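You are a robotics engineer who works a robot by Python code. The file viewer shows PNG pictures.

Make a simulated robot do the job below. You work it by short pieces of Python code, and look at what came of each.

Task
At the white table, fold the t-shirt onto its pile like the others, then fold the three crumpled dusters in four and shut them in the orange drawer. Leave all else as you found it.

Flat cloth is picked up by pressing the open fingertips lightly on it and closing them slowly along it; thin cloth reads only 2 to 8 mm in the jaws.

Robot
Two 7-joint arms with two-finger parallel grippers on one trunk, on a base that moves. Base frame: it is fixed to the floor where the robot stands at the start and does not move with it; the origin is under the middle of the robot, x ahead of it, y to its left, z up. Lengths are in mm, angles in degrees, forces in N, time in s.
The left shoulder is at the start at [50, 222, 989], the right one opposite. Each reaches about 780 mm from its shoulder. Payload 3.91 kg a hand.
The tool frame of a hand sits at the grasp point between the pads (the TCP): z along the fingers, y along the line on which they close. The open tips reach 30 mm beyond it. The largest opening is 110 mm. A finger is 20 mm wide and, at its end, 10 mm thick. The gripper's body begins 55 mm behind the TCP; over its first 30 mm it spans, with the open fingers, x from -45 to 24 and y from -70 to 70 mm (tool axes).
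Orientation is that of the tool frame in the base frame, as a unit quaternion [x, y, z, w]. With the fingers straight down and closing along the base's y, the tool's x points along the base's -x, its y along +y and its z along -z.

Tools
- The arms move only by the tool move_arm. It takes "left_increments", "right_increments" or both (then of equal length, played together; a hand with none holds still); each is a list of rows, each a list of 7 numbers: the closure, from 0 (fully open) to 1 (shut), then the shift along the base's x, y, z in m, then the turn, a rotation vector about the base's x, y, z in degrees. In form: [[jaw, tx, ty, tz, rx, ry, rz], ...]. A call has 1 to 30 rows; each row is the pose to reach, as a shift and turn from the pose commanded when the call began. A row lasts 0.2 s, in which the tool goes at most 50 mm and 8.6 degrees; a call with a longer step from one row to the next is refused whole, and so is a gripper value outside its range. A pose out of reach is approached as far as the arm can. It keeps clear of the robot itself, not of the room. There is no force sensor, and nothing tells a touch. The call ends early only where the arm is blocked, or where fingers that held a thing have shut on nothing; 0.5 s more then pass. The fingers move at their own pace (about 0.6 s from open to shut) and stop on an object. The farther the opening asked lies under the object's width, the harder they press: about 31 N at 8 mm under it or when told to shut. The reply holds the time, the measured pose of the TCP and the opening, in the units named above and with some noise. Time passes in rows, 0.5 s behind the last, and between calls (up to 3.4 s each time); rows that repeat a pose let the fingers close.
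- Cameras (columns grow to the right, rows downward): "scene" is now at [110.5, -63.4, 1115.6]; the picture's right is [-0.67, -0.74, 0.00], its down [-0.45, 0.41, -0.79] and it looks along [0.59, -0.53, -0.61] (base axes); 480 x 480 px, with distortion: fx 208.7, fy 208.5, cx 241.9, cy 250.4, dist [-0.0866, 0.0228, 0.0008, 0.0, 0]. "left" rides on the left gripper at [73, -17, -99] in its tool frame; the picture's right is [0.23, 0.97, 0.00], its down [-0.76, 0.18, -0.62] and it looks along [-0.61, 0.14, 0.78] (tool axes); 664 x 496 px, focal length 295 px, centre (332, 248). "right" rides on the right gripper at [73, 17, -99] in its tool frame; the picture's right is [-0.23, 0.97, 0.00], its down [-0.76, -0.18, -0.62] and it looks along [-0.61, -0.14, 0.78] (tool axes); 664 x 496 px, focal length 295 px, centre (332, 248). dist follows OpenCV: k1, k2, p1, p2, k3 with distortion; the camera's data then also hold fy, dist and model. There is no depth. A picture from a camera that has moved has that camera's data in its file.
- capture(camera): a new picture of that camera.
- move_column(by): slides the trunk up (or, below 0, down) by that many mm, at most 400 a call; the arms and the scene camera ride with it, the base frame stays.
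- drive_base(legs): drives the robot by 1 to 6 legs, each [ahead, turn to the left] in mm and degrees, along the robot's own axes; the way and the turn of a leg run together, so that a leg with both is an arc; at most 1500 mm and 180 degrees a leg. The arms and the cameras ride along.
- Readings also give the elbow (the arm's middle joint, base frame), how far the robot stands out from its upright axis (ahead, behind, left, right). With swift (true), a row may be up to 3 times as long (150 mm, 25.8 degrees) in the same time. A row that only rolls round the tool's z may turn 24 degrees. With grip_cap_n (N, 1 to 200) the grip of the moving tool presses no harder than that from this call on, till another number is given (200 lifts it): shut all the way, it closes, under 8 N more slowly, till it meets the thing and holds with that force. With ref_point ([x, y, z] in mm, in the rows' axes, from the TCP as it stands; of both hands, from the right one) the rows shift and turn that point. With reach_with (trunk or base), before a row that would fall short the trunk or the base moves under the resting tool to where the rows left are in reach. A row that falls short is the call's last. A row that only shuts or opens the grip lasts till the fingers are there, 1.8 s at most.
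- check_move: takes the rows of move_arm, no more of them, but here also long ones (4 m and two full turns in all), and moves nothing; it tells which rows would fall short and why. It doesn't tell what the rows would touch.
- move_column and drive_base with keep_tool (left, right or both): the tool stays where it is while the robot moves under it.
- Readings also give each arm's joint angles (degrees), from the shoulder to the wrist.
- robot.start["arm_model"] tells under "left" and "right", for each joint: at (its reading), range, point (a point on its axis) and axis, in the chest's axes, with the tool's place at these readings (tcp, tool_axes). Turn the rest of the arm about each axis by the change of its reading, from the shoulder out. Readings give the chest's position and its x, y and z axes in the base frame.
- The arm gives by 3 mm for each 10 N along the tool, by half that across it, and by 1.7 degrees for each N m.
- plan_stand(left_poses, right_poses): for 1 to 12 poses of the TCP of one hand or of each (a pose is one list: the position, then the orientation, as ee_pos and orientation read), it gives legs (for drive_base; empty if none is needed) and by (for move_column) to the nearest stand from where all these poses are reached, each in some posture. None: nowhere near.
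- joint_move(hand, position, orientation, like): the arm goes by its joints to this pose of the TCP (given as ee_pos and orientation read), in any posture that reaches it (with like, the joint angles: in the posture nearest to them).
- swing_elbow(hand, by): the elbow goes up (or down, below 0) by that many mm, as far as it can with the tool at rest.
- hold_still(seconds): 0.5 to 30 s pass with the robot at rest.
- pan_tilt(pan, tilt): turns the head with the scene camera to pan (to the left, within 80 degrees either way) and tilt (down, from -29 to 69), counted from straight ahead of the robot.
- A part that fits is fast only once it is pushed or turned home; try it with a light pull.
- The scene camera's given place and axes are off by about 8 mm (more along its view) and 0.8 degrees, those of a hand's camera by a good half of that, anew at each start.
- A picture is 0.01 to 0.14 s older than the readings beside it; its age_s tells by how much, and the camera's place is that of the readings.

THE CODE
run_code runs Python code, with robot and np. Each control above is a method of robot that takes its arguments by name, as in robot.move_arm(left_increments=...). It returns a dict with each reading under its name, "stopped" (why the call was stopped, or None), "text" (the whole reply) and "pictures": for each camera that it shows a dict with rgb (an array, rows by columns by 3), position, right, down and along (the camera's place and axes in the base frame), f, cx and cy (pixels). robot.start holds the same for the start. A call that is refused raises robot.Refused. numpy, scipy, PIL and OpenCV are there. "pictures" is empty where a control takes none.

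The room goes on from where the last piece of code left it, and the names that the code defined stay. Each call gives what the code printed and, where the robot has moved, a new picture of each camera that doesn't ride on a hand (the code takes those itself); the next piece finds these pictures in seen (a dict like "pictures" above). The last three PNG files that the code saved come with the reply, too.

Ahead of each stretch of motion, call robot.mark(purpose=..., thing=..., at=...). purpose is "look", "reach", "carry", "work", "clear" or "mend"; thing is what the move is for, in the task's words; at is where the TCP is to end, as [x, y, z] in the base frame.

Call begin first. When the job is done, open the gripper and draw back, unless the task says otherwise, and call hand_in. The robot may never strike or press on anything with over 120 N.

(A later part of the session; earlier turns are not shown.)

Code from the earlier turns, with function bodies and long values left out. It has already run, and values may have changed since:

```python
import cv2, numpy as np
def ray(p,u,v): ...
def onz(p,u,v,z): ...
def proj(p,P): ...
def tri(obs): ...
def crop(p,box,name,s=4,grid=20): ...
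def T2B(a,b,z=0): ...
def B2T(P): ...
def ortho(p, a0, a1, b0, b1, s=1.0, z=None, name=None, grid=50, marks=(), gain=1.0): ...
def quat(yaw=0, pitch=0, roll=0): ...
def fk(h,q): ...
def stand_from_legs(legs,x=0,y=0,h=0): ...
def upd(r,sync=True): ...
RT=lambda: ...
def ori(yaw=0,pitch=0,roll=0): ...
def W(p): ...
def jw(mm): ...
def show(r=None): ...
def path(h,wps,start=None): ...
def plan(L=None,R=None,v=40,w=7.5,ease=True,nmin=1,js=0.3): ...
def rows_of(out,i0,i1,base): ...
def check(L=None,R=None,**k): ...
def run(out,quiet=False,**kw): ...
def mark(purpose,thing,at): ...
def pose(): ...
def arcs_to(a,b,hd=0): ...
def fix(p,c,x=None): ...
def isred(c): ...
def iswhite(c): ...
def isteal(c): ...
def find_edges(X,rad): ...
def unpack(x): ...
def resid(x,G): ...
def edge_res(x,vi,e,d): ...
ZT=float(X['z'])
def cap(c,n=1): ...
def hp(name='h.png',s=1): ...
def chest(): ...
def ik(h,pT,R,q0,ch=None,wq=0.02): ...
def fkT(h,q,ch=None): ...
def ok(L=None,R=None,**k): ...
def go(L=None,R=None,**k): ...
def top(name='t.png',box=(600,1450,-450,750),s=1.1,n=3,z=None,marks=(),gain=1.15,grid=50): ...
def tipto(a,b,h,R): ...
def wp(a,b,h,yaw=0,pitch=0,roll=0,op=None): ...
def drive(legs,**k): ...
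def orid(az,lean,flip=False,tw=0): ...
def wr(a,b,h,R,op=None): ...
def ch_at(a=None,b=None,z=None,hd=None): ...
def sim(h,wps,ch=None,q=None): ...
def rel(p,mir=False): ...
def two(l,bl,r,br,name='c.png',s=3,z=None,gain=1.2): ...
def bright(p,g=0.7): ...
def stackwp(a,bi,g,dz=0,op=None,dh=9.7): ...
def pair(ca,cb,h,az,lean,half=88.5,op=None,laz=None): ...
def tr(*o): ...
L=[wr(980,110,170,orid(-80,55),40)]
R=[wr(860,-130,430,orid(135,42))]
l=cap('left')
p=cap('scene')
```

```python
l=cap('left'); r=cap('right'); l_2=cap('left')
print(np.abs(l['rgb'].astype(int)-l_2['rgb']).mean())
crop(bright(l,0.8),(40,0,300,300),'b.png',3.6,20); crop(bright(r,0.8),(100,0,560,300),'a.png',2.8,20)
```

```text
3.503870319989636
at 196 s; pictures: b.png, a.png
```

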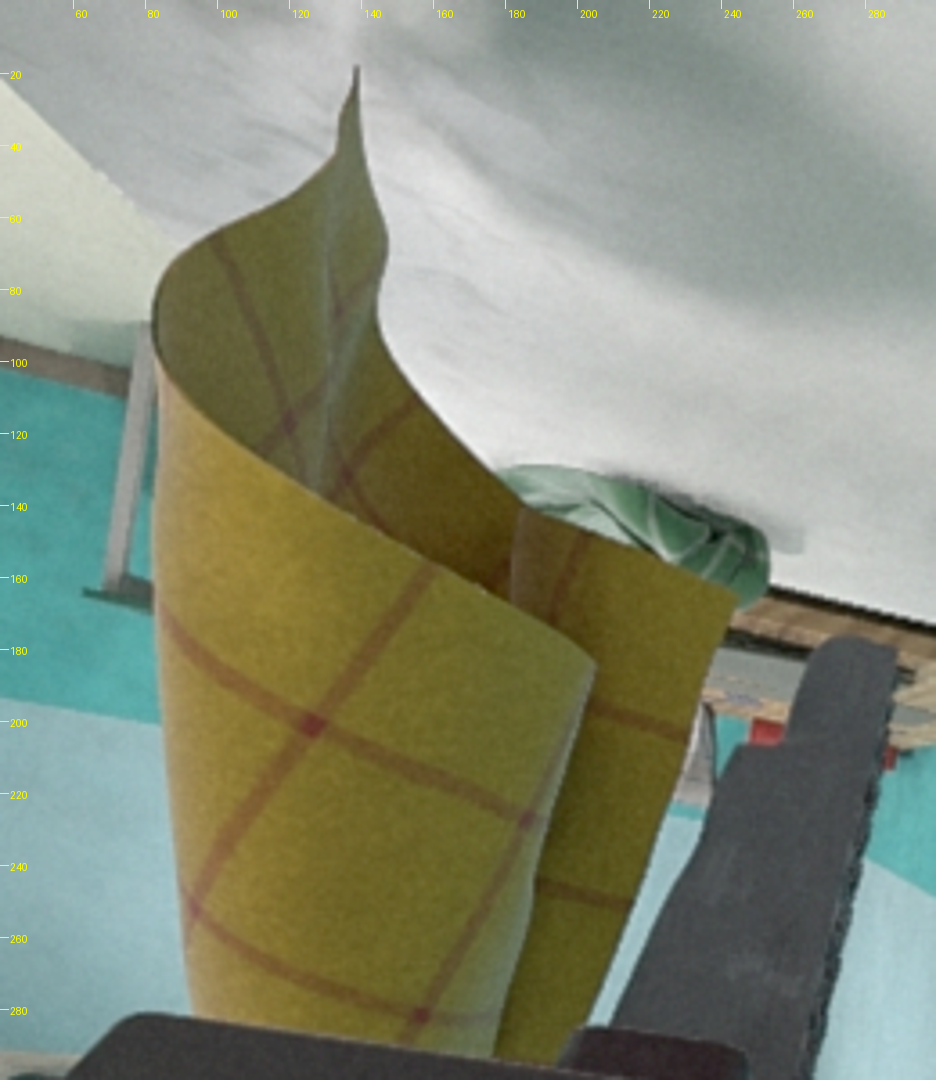

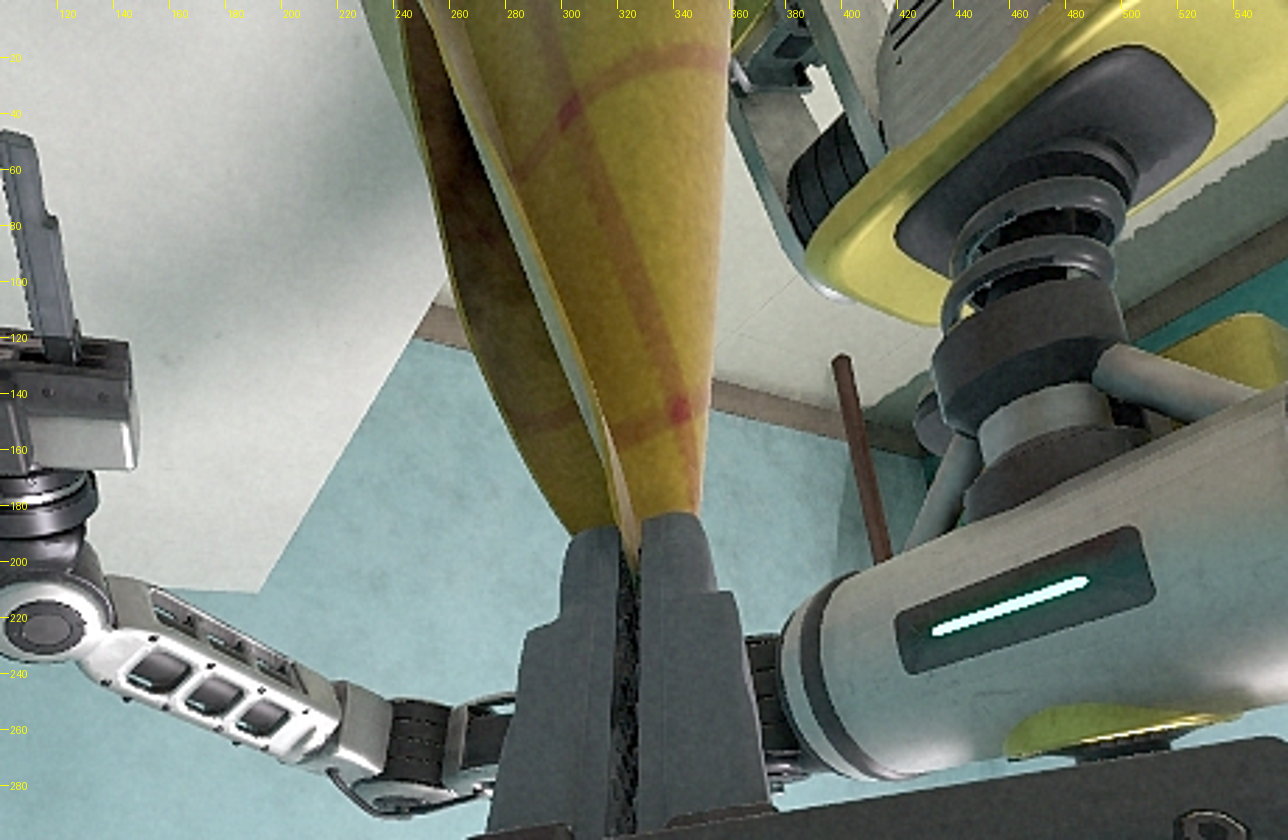

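```python
R=[wr(930,-170,435,orid(70,48)),wr(980,-210,438,orid(10,48)),wr(980,-260,438,orid(-45,46))]
sim('right',R)
L=[wr(900,90,165,orid(-70,58),40),wr(860,40,160,orid(-60,60),40),wr(830,-20,150,orid(-50,62),40)]
sim('left',L)
mark('carry','yellow duster',R[-1][0])
go(L,R,v=25,w=7.5)
l=cap('left'); p=cap('scene'); r=cap('right')
crop(bright(l,0.85),(0,0,664,400),'b.png',2,20); crop(bright(p,0.85),(220,90,420,380),'a.png',3.6,20)
```

```text
right [ 922. -191. 1237.] [ 89  54 -52 107 112 -78 -10] err 0.0 elb [ 732. -509. 1194.] wr [ 874. -324. 1364.]
right [ 958. -214. 1240.] [ 98  46 -60 119  70 -95  56] err 0.0 elb [ 758. -482. 1224.] wr [ 819. -238. 1367.]
right [ 965. -245. 1241.] [ 122   31  -93  102   76 -115  105] err 0.0 elb [ 768. -415. 1326.] wr [ 868. -148. 1373.]
left [891. 114. 963.] [  85   74 -109  119  133  -24  -67] err 0.0 elb [ 638.  447. 1169.] wr [ 836.  265. 1064.]
left [847.  62. 957.] [ 48  74 -77 135  55 -19   8] err 0.1 elb [ 620.  446. 1118.] wr [ 765.  205. 1052.]
left [813.   0. 946.] [ 20  56 -61 143  10 -42  38] err 0.0 elb [ 613.  402. 1017.] wr [ 705.  129. 1035.]
Traceback (most recent call last):
  File "code69", line 7, in <module>
    go(L,R,v=25,w=7.5)
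    ~~^^^^^^^^^^^^^^^^
  File "code14", line 10, in go
    ok(L,R,**k); return _go(L,R,**k)
    ~~^^^^^^^^^
  File "code14", line 7, in ok
    if 'every row is in reach' not in r['text']: raise RuntimeError('CHECK: '+r['text'])
                                                 ^^^^^^^^^^^^^^^^^^^^^^^^^^^^^^^^^^^^^^^
RuntimeError: CHECK: right hand would fall short: row 26 (row 26: joint 5, 6 at its end (1 is at the shoulder); short by 2.0 mm and 180.0 degrees; another posture of the arm reaches the last pose; with reach_with the robot looks for a place from which the rows are in reach)
at 196 s; pictures: scene
```

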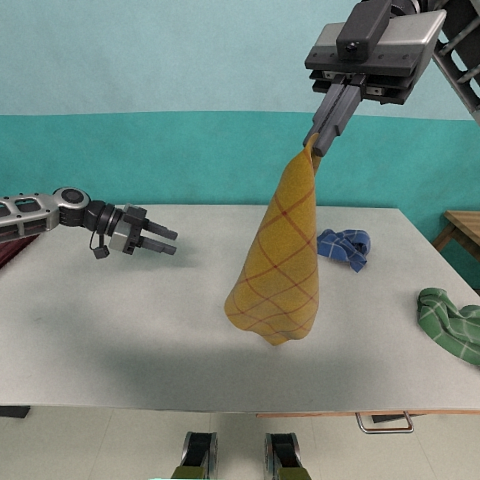

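```python
R=[wr(930,-165,435,orid(70,48)),wr(990,-190,438,orid(10,48)),wr(1010,-220,438,orid(-35,48))]
mark('carry','yellow duster',R[-1][0])
go(None,R,v=25,w=7.5)
l=cap('left'); p=cap('scene'); r=cap('right')
crop(bright(l,0.85),(100,0,560,330),'b.png',2.8,20); crop(bright(p,0.85),(220,90,420,380),'a.png',3.6,20)
```

```text
left T [975.7 133.9 969.1] err [-0.  -0.3 -0.1] z [ 0.14 -0.81 -0.58] y [ 0.98  0.17 -0.  ] w 42.1 q [84, 60, -101, 91, 144, -47, -79] elb [ 704.  415. 1162.]
right T [ 991.1 -207.6 1240.8] err [-0.7 -0.4  0.7] z [ 0.61 -0.43 -0.67] y [0.57 0.82 0.  ] w 2.0 q [121, 27, -92, 99, 71, -109, 98] elb [ 779. -395. 1323.]
chest [ 492.1  -56.6 1183.3] hd 0.2 t 201.1 stopped None
at 202 s; pictures: scene, b.png, a.png
```

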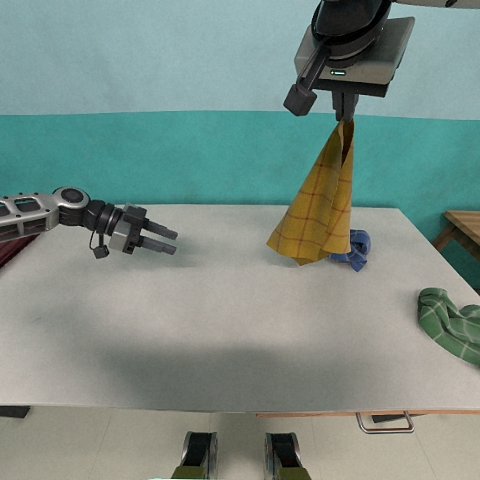

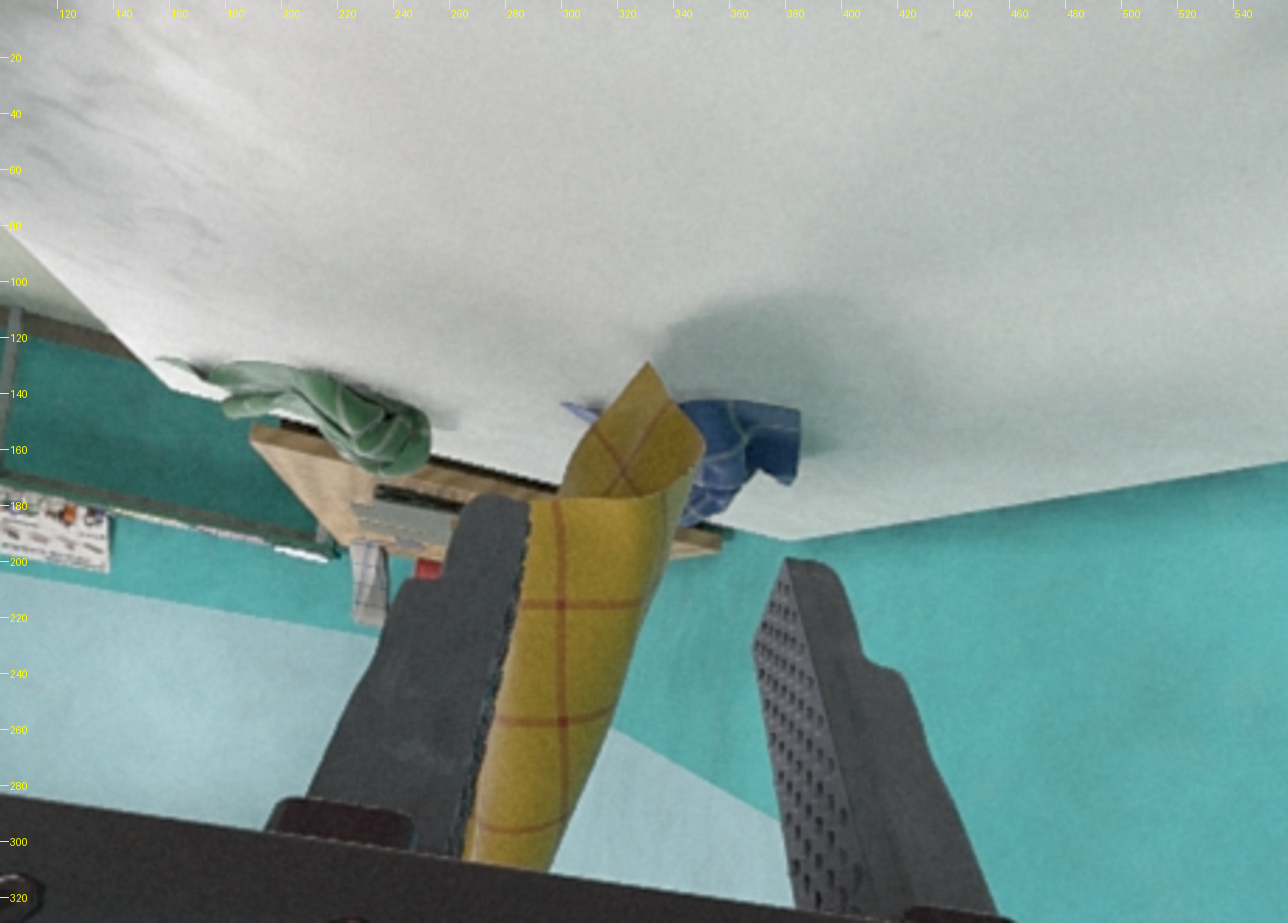

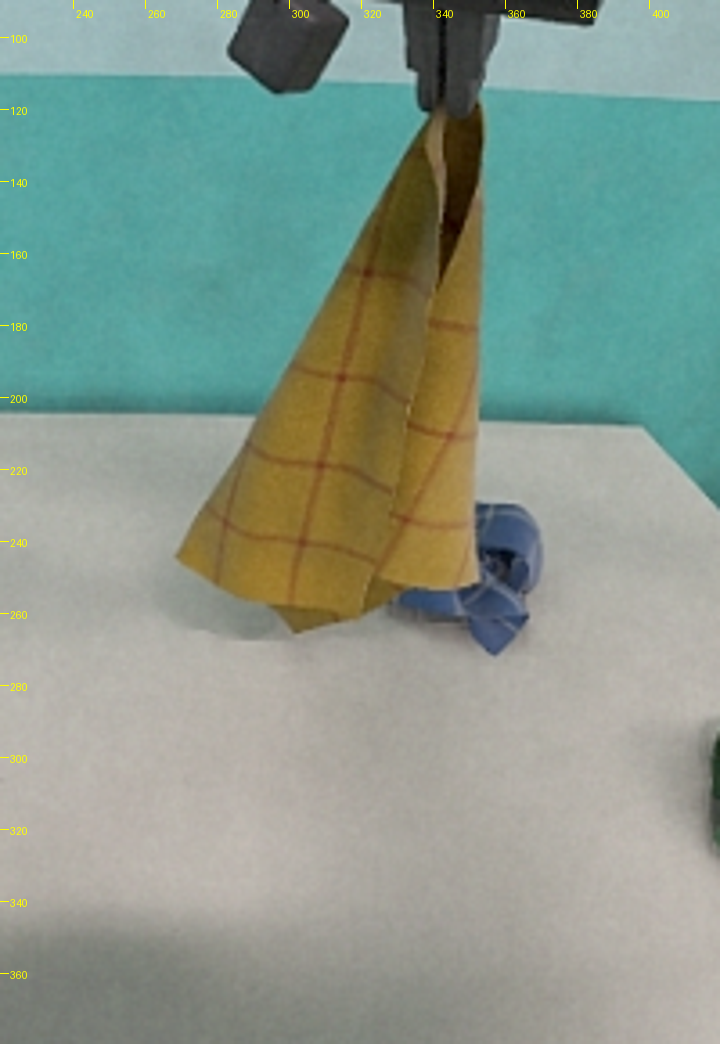

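```python
l=cap('left'); p=cap('scene'); r=cap('right')
crop(bright(l,0.85),(200,80,440,330),'b.png',4,20); crop(bright(p,0.85),(240,100,390,290),'a.png',5.5,10); crop(bright(r,0.8),(140,0,520,220),'c.png',3,20)
```

```text
at 206 s; pictures: b.png, a.png, c.png
```

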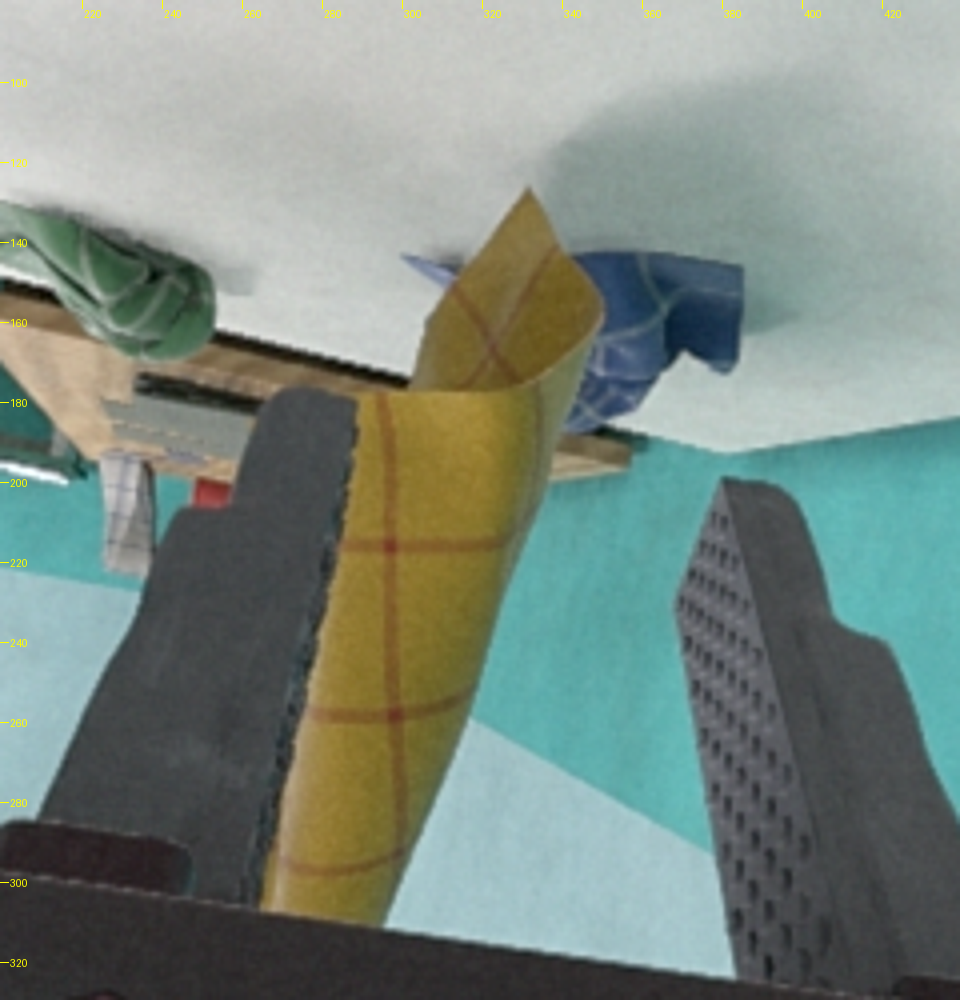

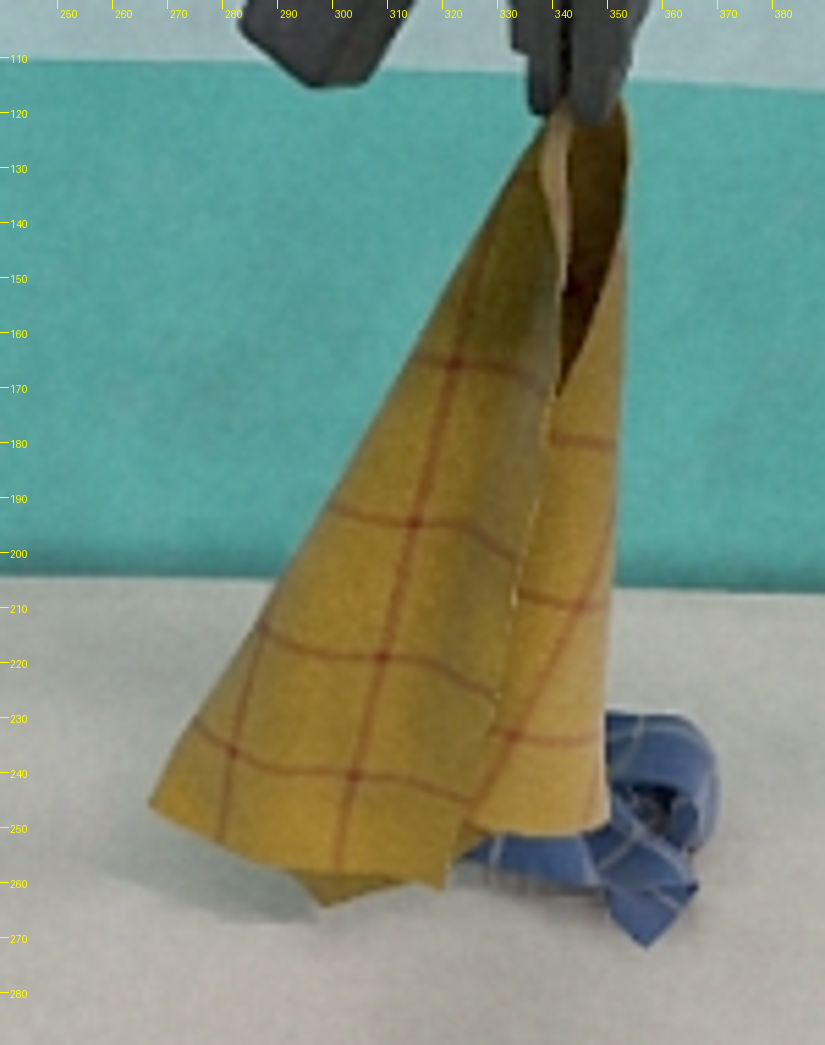

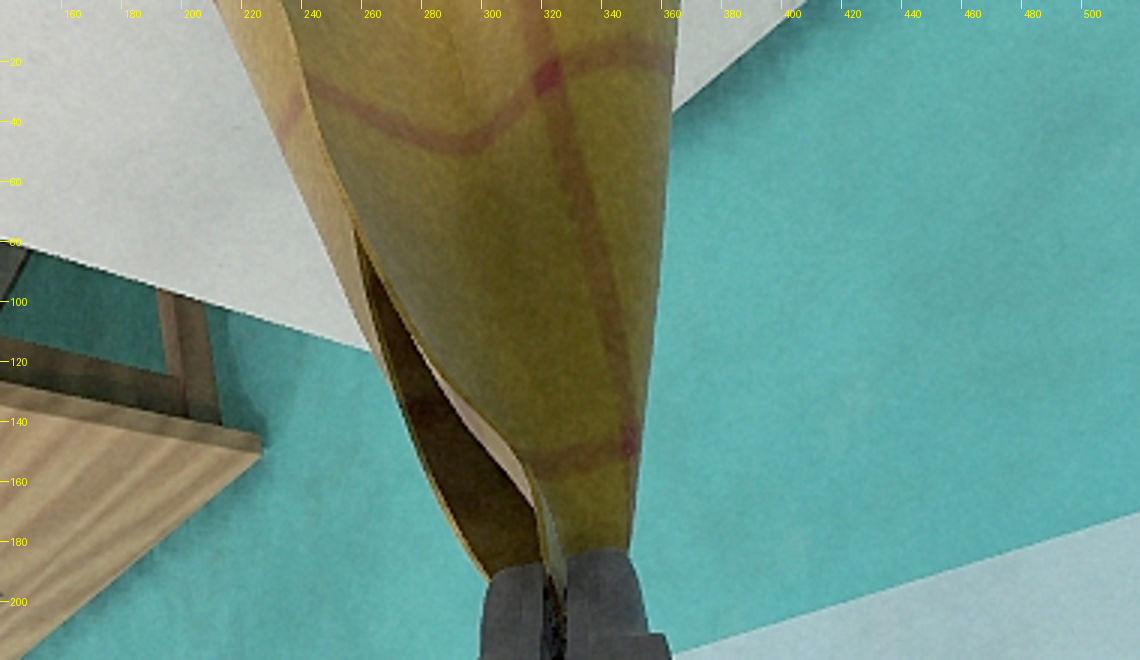

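```python
tr((l,297,216),(p,282,236)); tr((l,298,258),(p,288,214)); tr((l,331.5,126),(p,298.5,264.3)); tr((r,321,25),(p,322.3,165.5)); tr((r,241,28),(p,339,170))
o=B2T(p['position'])
tip=np.array([1010,-220,ZT+438])
for uv in[(320,261),(304,240.5),(325.5,245.5),(301,258)]:
    d=B2T(ray(p,*uv)[0]); print(uv,[((o+(a-o[0])/d[0]*d-[0,0,ZT]).round().tolist(),round(float(np.linalg.norm(o+(a-o[0])/d[0]*d-tip)))) for a in(940,960,980,1000,1020)])
```

```text
[1014. -152.  169.] [[0.2, 0.4], [0.0, 0.2]]
[1027. -160.  227.] [[0.1, 0.3], [0.0, 0.2]]
[1059. -234.   10.] [[0.6, 1.0], [-0.0, 0.5]]
[1003. -202.  357.] [[-0.1, 0.2], [-0.1, 0.0]]
[ 971. -221.  362.] [[-0.8, 2.2], [-0.5, 0.3]]
(320, 261) [([940.0, -233.0, 159.0], 288), ([960.0, -245.0, 137.0], 306), ([980.0, -256.0, 115.0], 326), ([1000.0, -267.0, 94.0], 348), ([1020.0, -278.0, 72.0], 371)]
(304, 240.5) [([940.0, -182.0, 221.0], 231), ([960.0, -190.0, 204.0], 241), ([980.0, -198.0, 186.0], 255), ([1000.0, -206.0, 168.0], 271), ([1020.0, -214.0, 150.0], 288)]
(325.5, 245.5) [([940.0, -232.0, 208.0], 241), ([960.0, -243.0, 189.0], 255), ([980.0, -254.0, 171.0], 271), ([1000.0, -265.0, 152.0], 290), ([1020.0, -276.0, 134.0], 310)]
(301, 258) [([940.0, -187.0, 168.0], 281), ([960.0, -195.0, 147.0], 296), ([980.0, -203.0, 126.0], 314), ([1000.0, -211.0, 105.0], 334), ([1020.0, -220.0, 84.0], 355)]
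at 206 s; pictures: none, as the robot has not moved
```

```python
R=[wr(1030,-165,438,orid(-38,48)),wr(1050,-110,438,orid(-41,48))]
L=[wr(940,20,150,orid(-45,62),60),wr(915,-95,138,orid(-14,70),60)]
sim('right',R);sim('left',L)
mark('reach','yellow duster',L[-1][0])
go(L,R,v=22,w=6)
l=cap('left'); p=cap('scene')
crop(bright(l,0.85),(160,60,500,330),'b.png',3.5,20); crop(bright(p,0.85),(180,100,360,320),'a.png',5,10)
```

```text
right [1012. -151. 1240.] [ 119   14  -93   86   71 -109   99] err 0.0 elb [ 799. -331. 1326.] wr [ 901.  -64. 1367.]
right [1033.  -95. 1240.] [ 118    1  -94   68   70 -109   98] err 0.0 elb [ 806. -261. 1323.] wr [ 927.   -3. 1367.]
left [921.  39. 946.] [  94   53 -129  126  164   29  -79] err 0.0 elb [ 732.  395. 1183.] wr [ 803.  157. 1035.]
left [888. -88. 930.] [  61   16 -107  119  164   93  -83] err 0.0 elb [ 793.  229. 1037.] wr [714. -45. 995.]
Traceback (most recent call last):
  File "code73", line 6, in <module>
    go(L,R,v=22,w=6)
    ~~^^^^^^^^^^^^^^
  File "code14", line 10, in go
    ok(L,R,**k); return _go(L,R,**k)
    ~~^^^^^^^^^
  File "code14", line 7, in ok
    if 'every row is in reach' not in r['text']: raise RuntimeError('CHECK: '+r['text'])
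                                                 ^^^^^^^^^^^^^^^^^^^^^^^^^^^^^^^^^^^^^^^
RuntimeError: CHECK: left hand would fall short: row 10, 11, 12, 13 (row 10: joint 3, 5 at its end (1 is at the shoulder); short by 23.0 mm and 6.0 degrees; another posture of the arm reaches the last pose; with reach_with the robot looks for a place from which the rows are in reach)
at 206 s; pictures: scene
```

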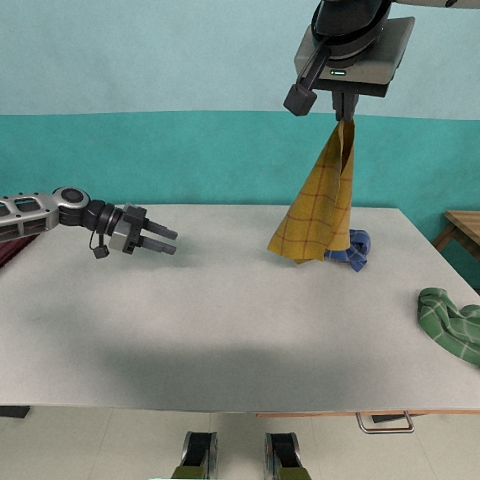

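```python
R=[wr(1025,-175,438,orid(-37,48)),wr(1040,-135,438,orid(-39,48)),wr(1050,-110,438,orid(-41,48))]
L=[wr(930,70,145,orid(-60,30),60),wr(895,-10,132,orid(-28,40),60),wr(915,-98,134,orid(-14,64),60)]
sim('left',L)
mark('reach','yellow duster',L[-1][0])
go(L,R,v=26,w=7.5)
l=cap('left'); p=cap('scene')
crop(bright(l,0.85),(160,60,500,330),'b.png',3.5,20); crop(bright(p,0.85),(180,100,360,320),'a.png',5,10)
```

```text
left [922.  83. 953.] [  90   56 -104  117   83  -48    2] err 0.0 elb [ 723.  403. 1180.] wr [ 875.  165. 1117.]
left [878.  -1. 937.] [ 68  41 -92 132  30 -73  70] err 0.0 elb [ 763.  345. 1095.] wr [ 770.   56. 1083.]
left [889. -91. 929.] [  58   16 -100  119  -10  -91   91] err 0.0 elb [ 785.  232. 1024.] wr [ 723.  -50. 1012.]
left T [888.2 -91.6 929.6] err [-0.7 -0.2  0.4] z [ 0.87 -0.22 -0.44] y [ 0.24  0.97 -0.  ] w 60.5 q [72, 12, -112, 120, -2, -93, 106] elb [ 819.  213. 1085.]
right T [1033.2  -95.4 1240. ] err [ 0.1  0.  -0.1] z [ 0.56 -0.49 -0.67] y [ 0.66  0.76 -0.  ] w 2.0 q [124, 0, -103, 68, 79, -103, 100] elb [ 793. -258. 1346.]
chest [ 492.   -56.7 1184.3] hd 0.2 t 209.9 stopped None
at 210 s; pictures: scene, b.png, a.png
```

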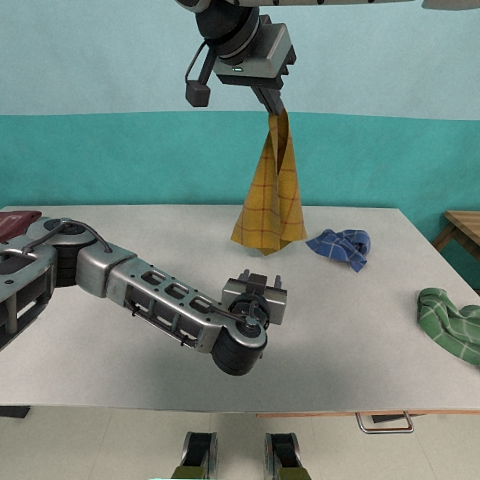

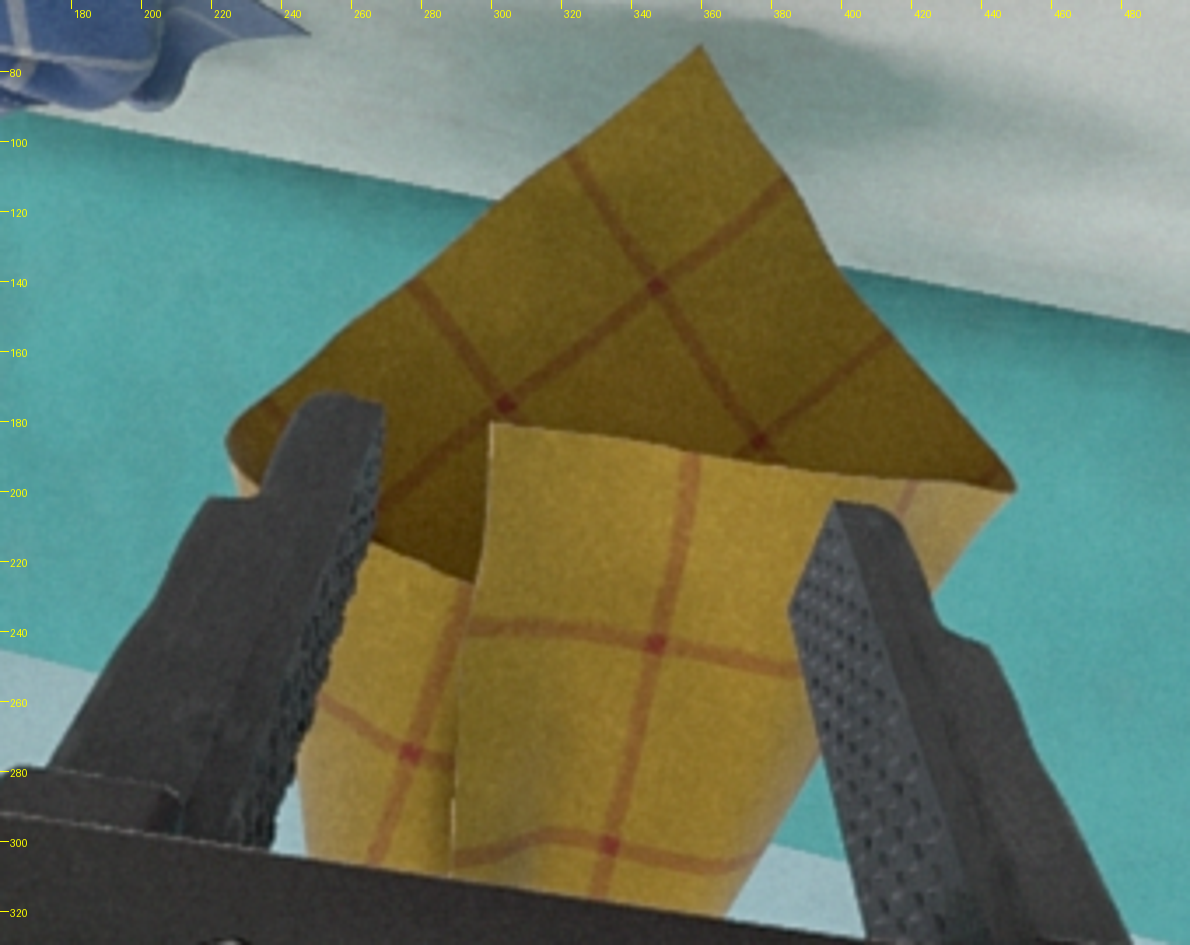

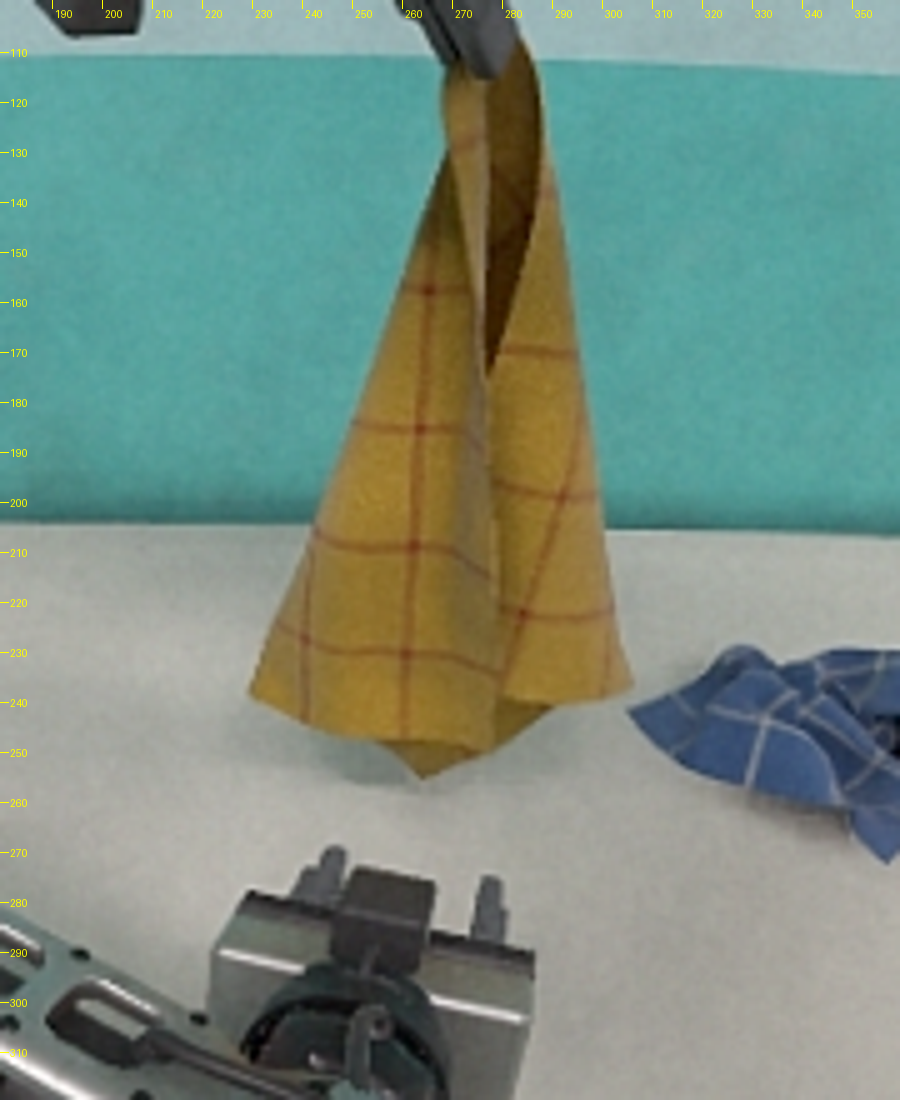

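```python
print('C4');tr((l,300,180.5),(p,278,250)); tr((l,294,238),(p,279.7,234)); tr((l,347,243),(p,260.7,230.2)); tr((l,357.5,189),(p,260.5,247.5)); print('other wing'); tr((l,277,275),(p,284,222.5))
l=cap('left'); p=cap('scene')
crop(bright(l,0.85),(220,140,420,330),'b.png',5,10); crop(bright(p,0.85),(220,200,320,280),'a.png',10,10)
```

```text
C4
[1009. -144.  126.] [[-4.2, -1.0], [-1.3, -0.3]]
[1016. -142.  176.] [[-4.4, -0.9], [-1.6, -0.3]]
[1033.  -96.  172.] [[-3.5, -0.6], [-1.2, -0.0]]
[1020.  -98.  124.] [[-4.7, -0.7], [-1.5, -0.0]]
other wing
[1016. -149.  212.] [[-2.4, -0.4], [-0.9, -0.2]]
at 213 s; pictures: b.png, a.png
```

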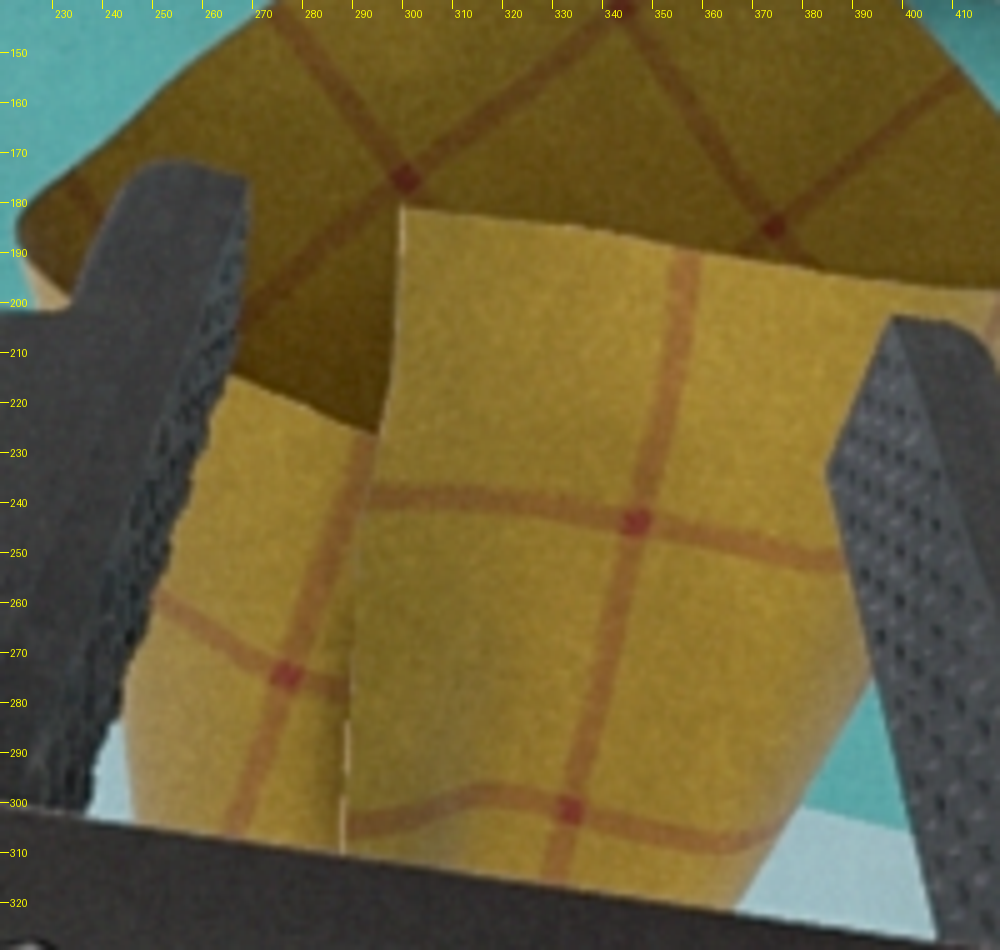

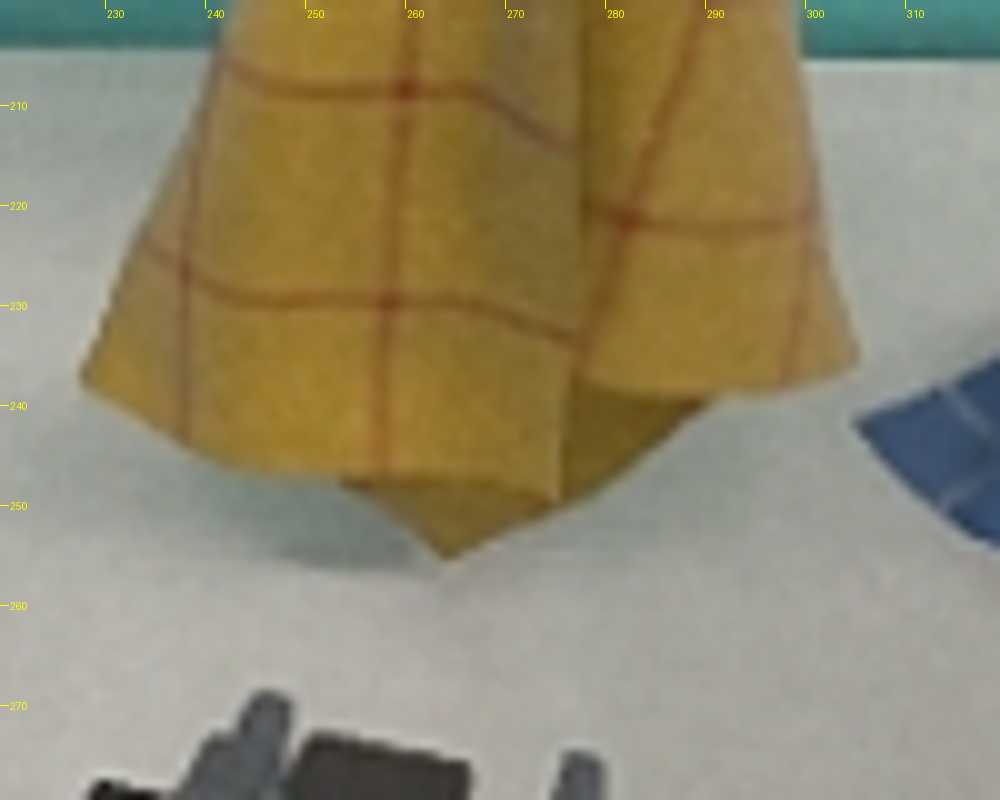

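```python
print('C4');tr((l,300,181),(p,275.3,249.6)); tr((l,293.5,238.5),(p,277.3,233.5)); tr((l,347,244),(p,258.7,229.7)); tr((l,357,189.5),(p,257.7,247)); print('other wing'); tr((l,277,275),(p,282.5,221.3))
```

```text
C4
[1009. -140.  127.] [[0.1, 0.0], [0.0, -0.0]]
[1017. -139.  176.] [[-0.7, -0.1], [-0.3, -0.1]]
[1034.  -94.  173.] [[-0.7, -0.1], [-0.3, -0.0]]
[1022.  -94.  124.] [[0.0, 0.0], [-0.0, -0.0]]
other wing
[1019. -148.  213.] [[-0.1, 0.0], [-0.0, -0.0]]
at 213 s; pictures: none, as the robot has not moved
```

```python
R=[wr(1055,-105,438,orid(-46,43,tw=-42))]
L=[wr(915,-125,136,orid(8,64),60)]
sim('right',R);sim('left',L)
mark('reach','yellow duster',L[-1][0])
go(L,R,v=15,w=4)
robot_p=cap('scene')
```

```text
right [1041.  -90. 1242.] [ 121   -4 -100   57   80 -106  139] err 0.0 elb [ 797. -237. 1335.] wr [ 951.    3. 1381.]
left [ 888. -129.  931.] [  64   -5 -104  101    4 -113  109] err 0.0 elb [ 804.  121. 1051.] wr [ 719. -153. 1014.]
left T [ 888.5 -128.   930.8] err [ 0.2  0.7 -0.4] z [ 0.89  0.12 -0.44] y [-0.14  0.99 -0.  ] w 60.5 q [64, -5, -104, 102, 3, -113, 109] elb [ 805.  122. 1050.]
right T [1040.7  -90.8 1241.8] err [-0.1 -0.6 -0.1] z [ 0.47 -0.49 -0.73] y [0.88 0.16 0.45] w 2.0 q [121, -4, -100, 57, 80, -107, 139] elb [ 796. -237. 1334.]
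chest [ 492.1  -56.6 1183.6] hd 0.2 t 215.4 stopped None
at 216 s; pictures: scene
```

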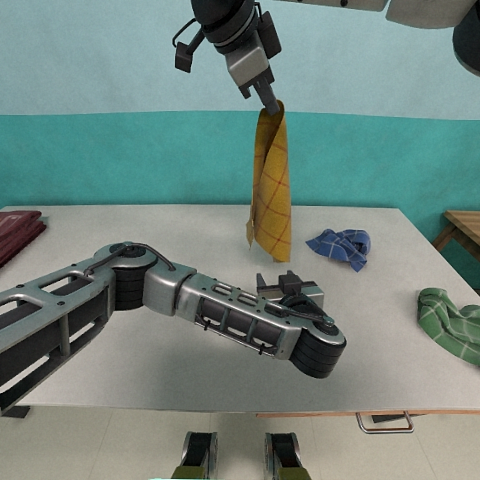

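```python
l=cap('left'); p=cap('scene')
crop(bright(l,0.85),(200,100,500,330),'b.png',4,10); crop(bright(p,0.85),(220,170,320,280),'a.png',9,10)
```

```text
at 216 s; pictures: b.png, a.png
```

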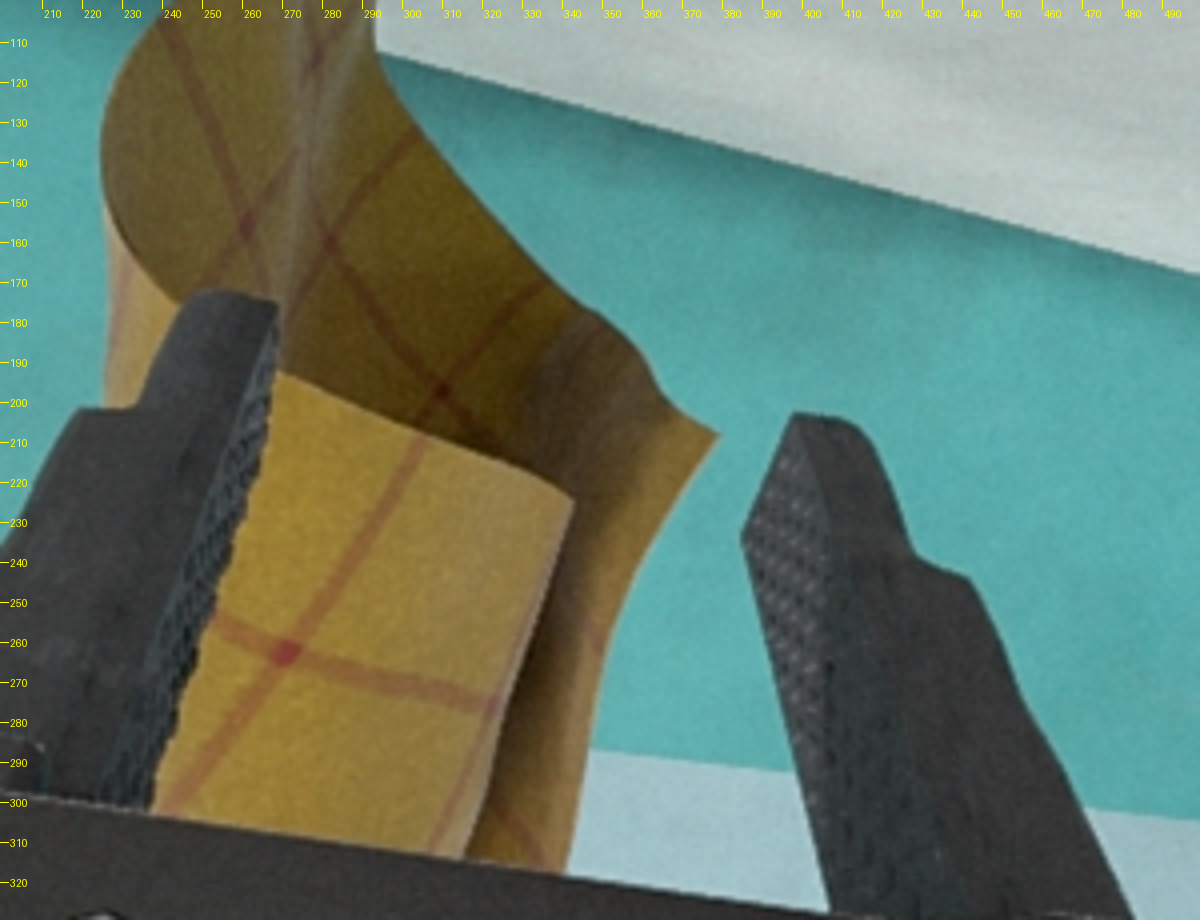

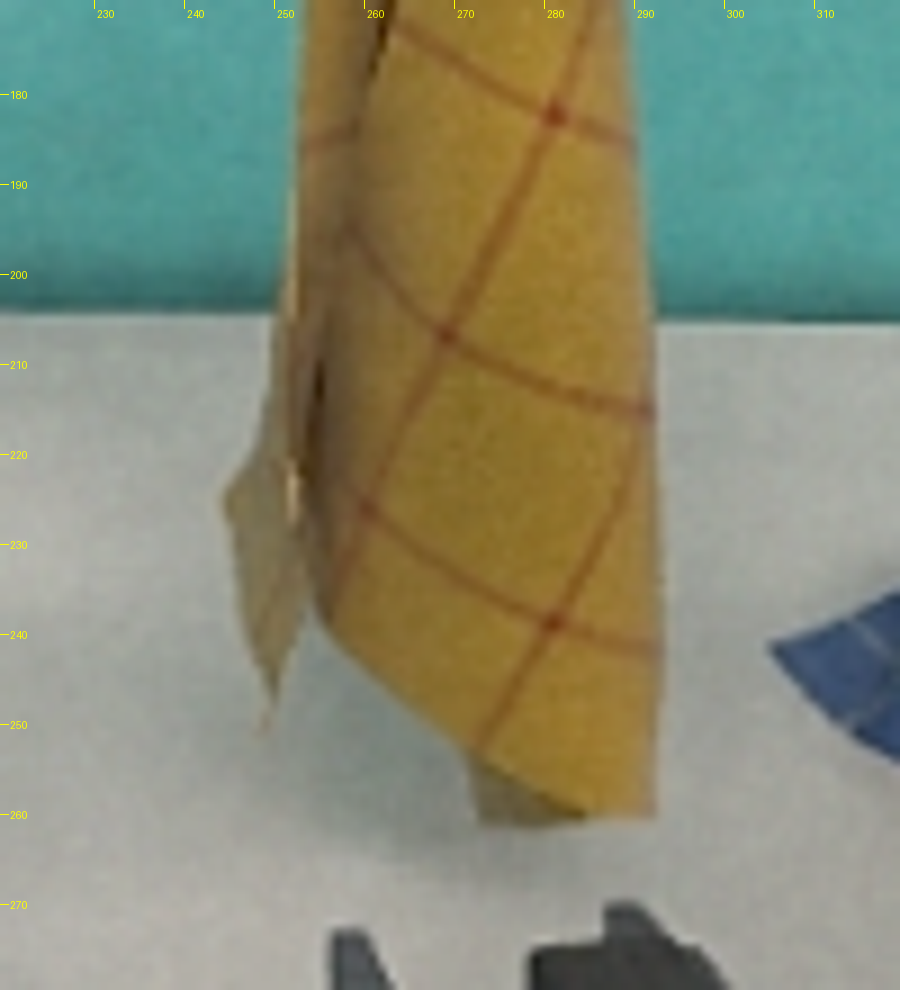

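```python
print('C4');tr((l,379,207.5),(p,248.7,251.3)); tr((l,271,262),(p,281,238.7)); tr((l,322,276),(p,260,226))
l=cap('left'); p=cap('scene')
crop(bright(l,0.85),(200,100,500,330),'b.png',4,10); crop(bright(p,0.85),(220,170,320,280),'a.png',9,10)
```

```text
C4
[991. -68. 135.] [[-1.4, 0.3], [-0.4, 0.2]]
[ 983. -143.  188.] [[-0.0, 0.0], [0.0, 0.0]]
[1011.  -95.  203.] [[0.7, -0.1], [0.3, -0.1]]
at 216 s; pictures: b.png, a.png
```

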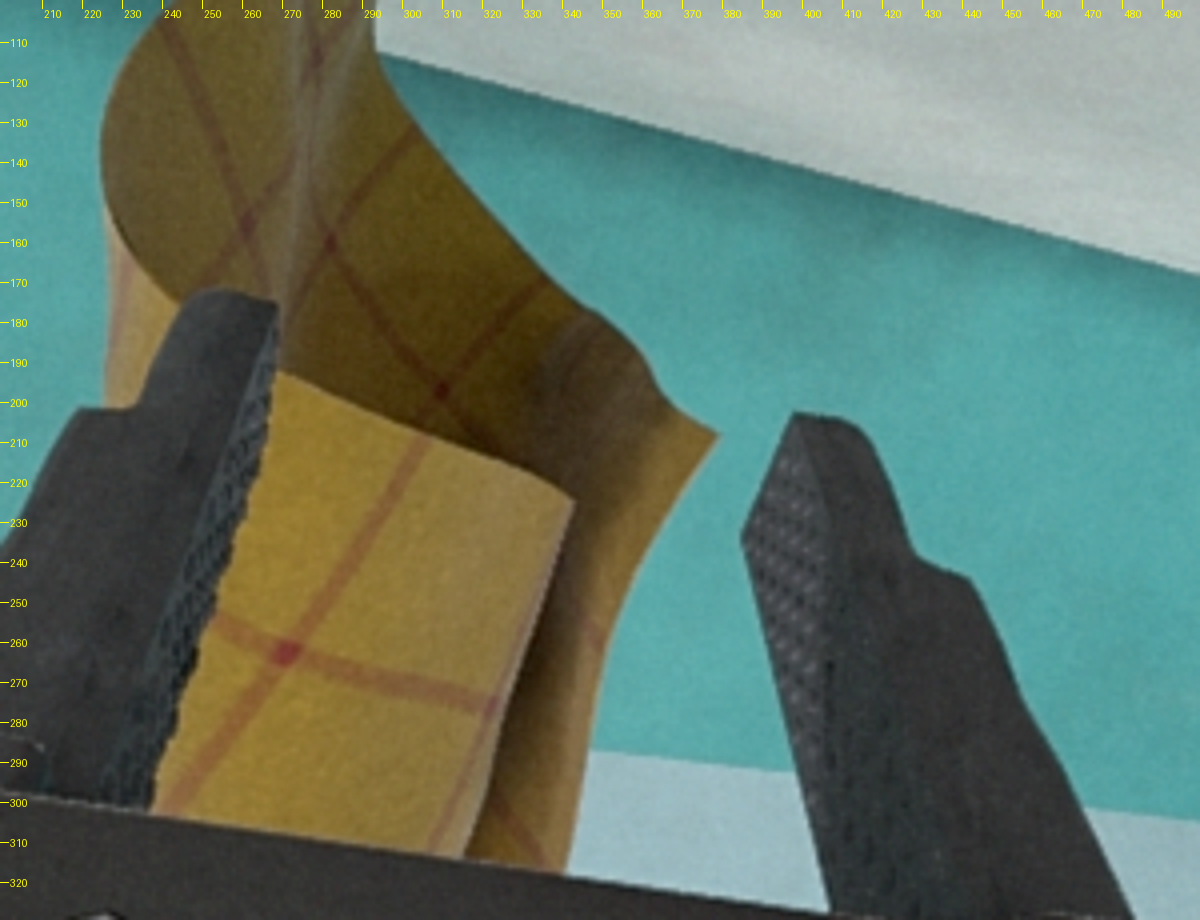

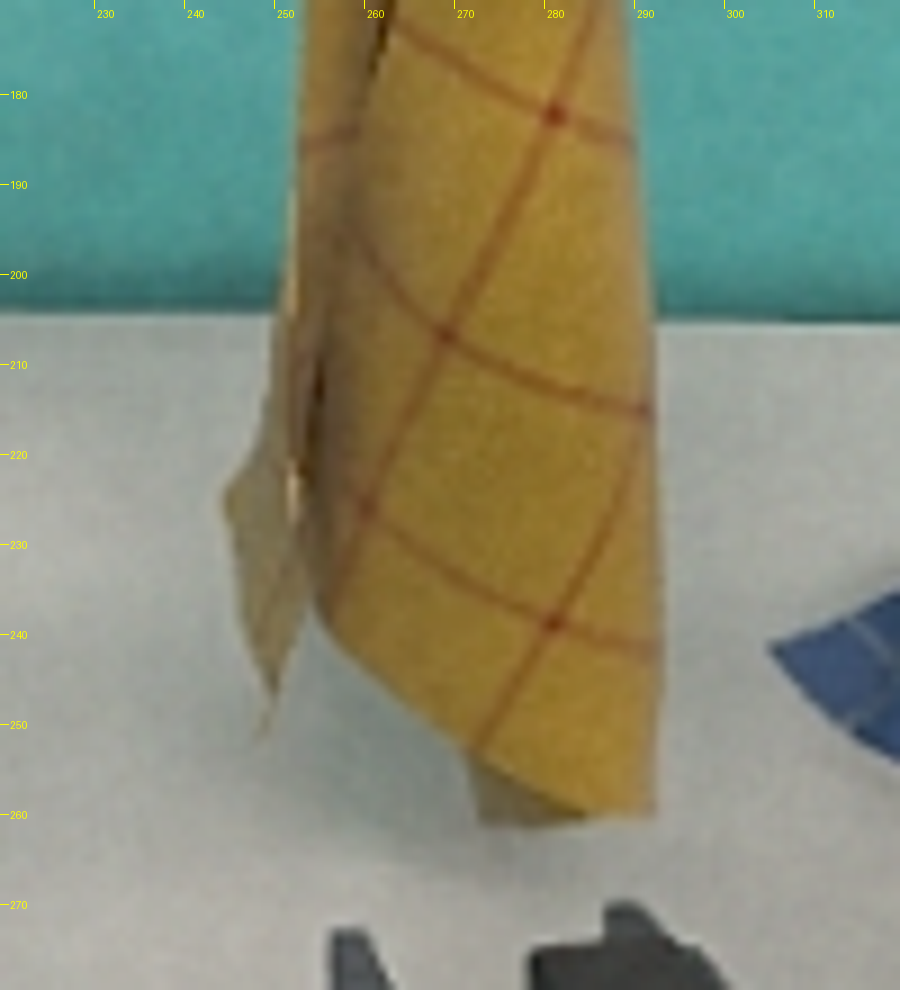

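```python
Rg=orid(-5,72)
L=[wr(950,-63,150,Rg,32),wr(1017,-67,142,Rg,32)]
mark('reach','yellow duster',L[-1][0])
go(L,None,v=[22,14])
l=cap('left'); p=cap('scene')
crop(bright(l,0.85),(220,120,440,300),'b.png',5,10); crop(bright(p,0.85),(210,190,310,290),'a.png',9,10)
```

```text
left T [988.4 -65.1 933.4] err [-0.2 -0.6  0.1] z [ 0.95 -0.08 -0.31] y [0.08 1.   0.  ] w 31.2 q [74, 14, -111, 104, -4, -86, 109] elb [ 821.  220. 1096.]
right T [1040.8  -90.7 1241.9] err [-0.  -0.4 -0. ] z [ 0.47 -0.49 -0.73] y [0.88 0.17 0.45] w 2.0 q [121, -4, -100, 57, 80, -107, 139] elb [ 796. -237. 1335.]
chest [ 492.1  -56.7 1183.7] hd 0.2 t 218.6 stopped None
at 219 s; pictures: scene, b.png, a.png
```

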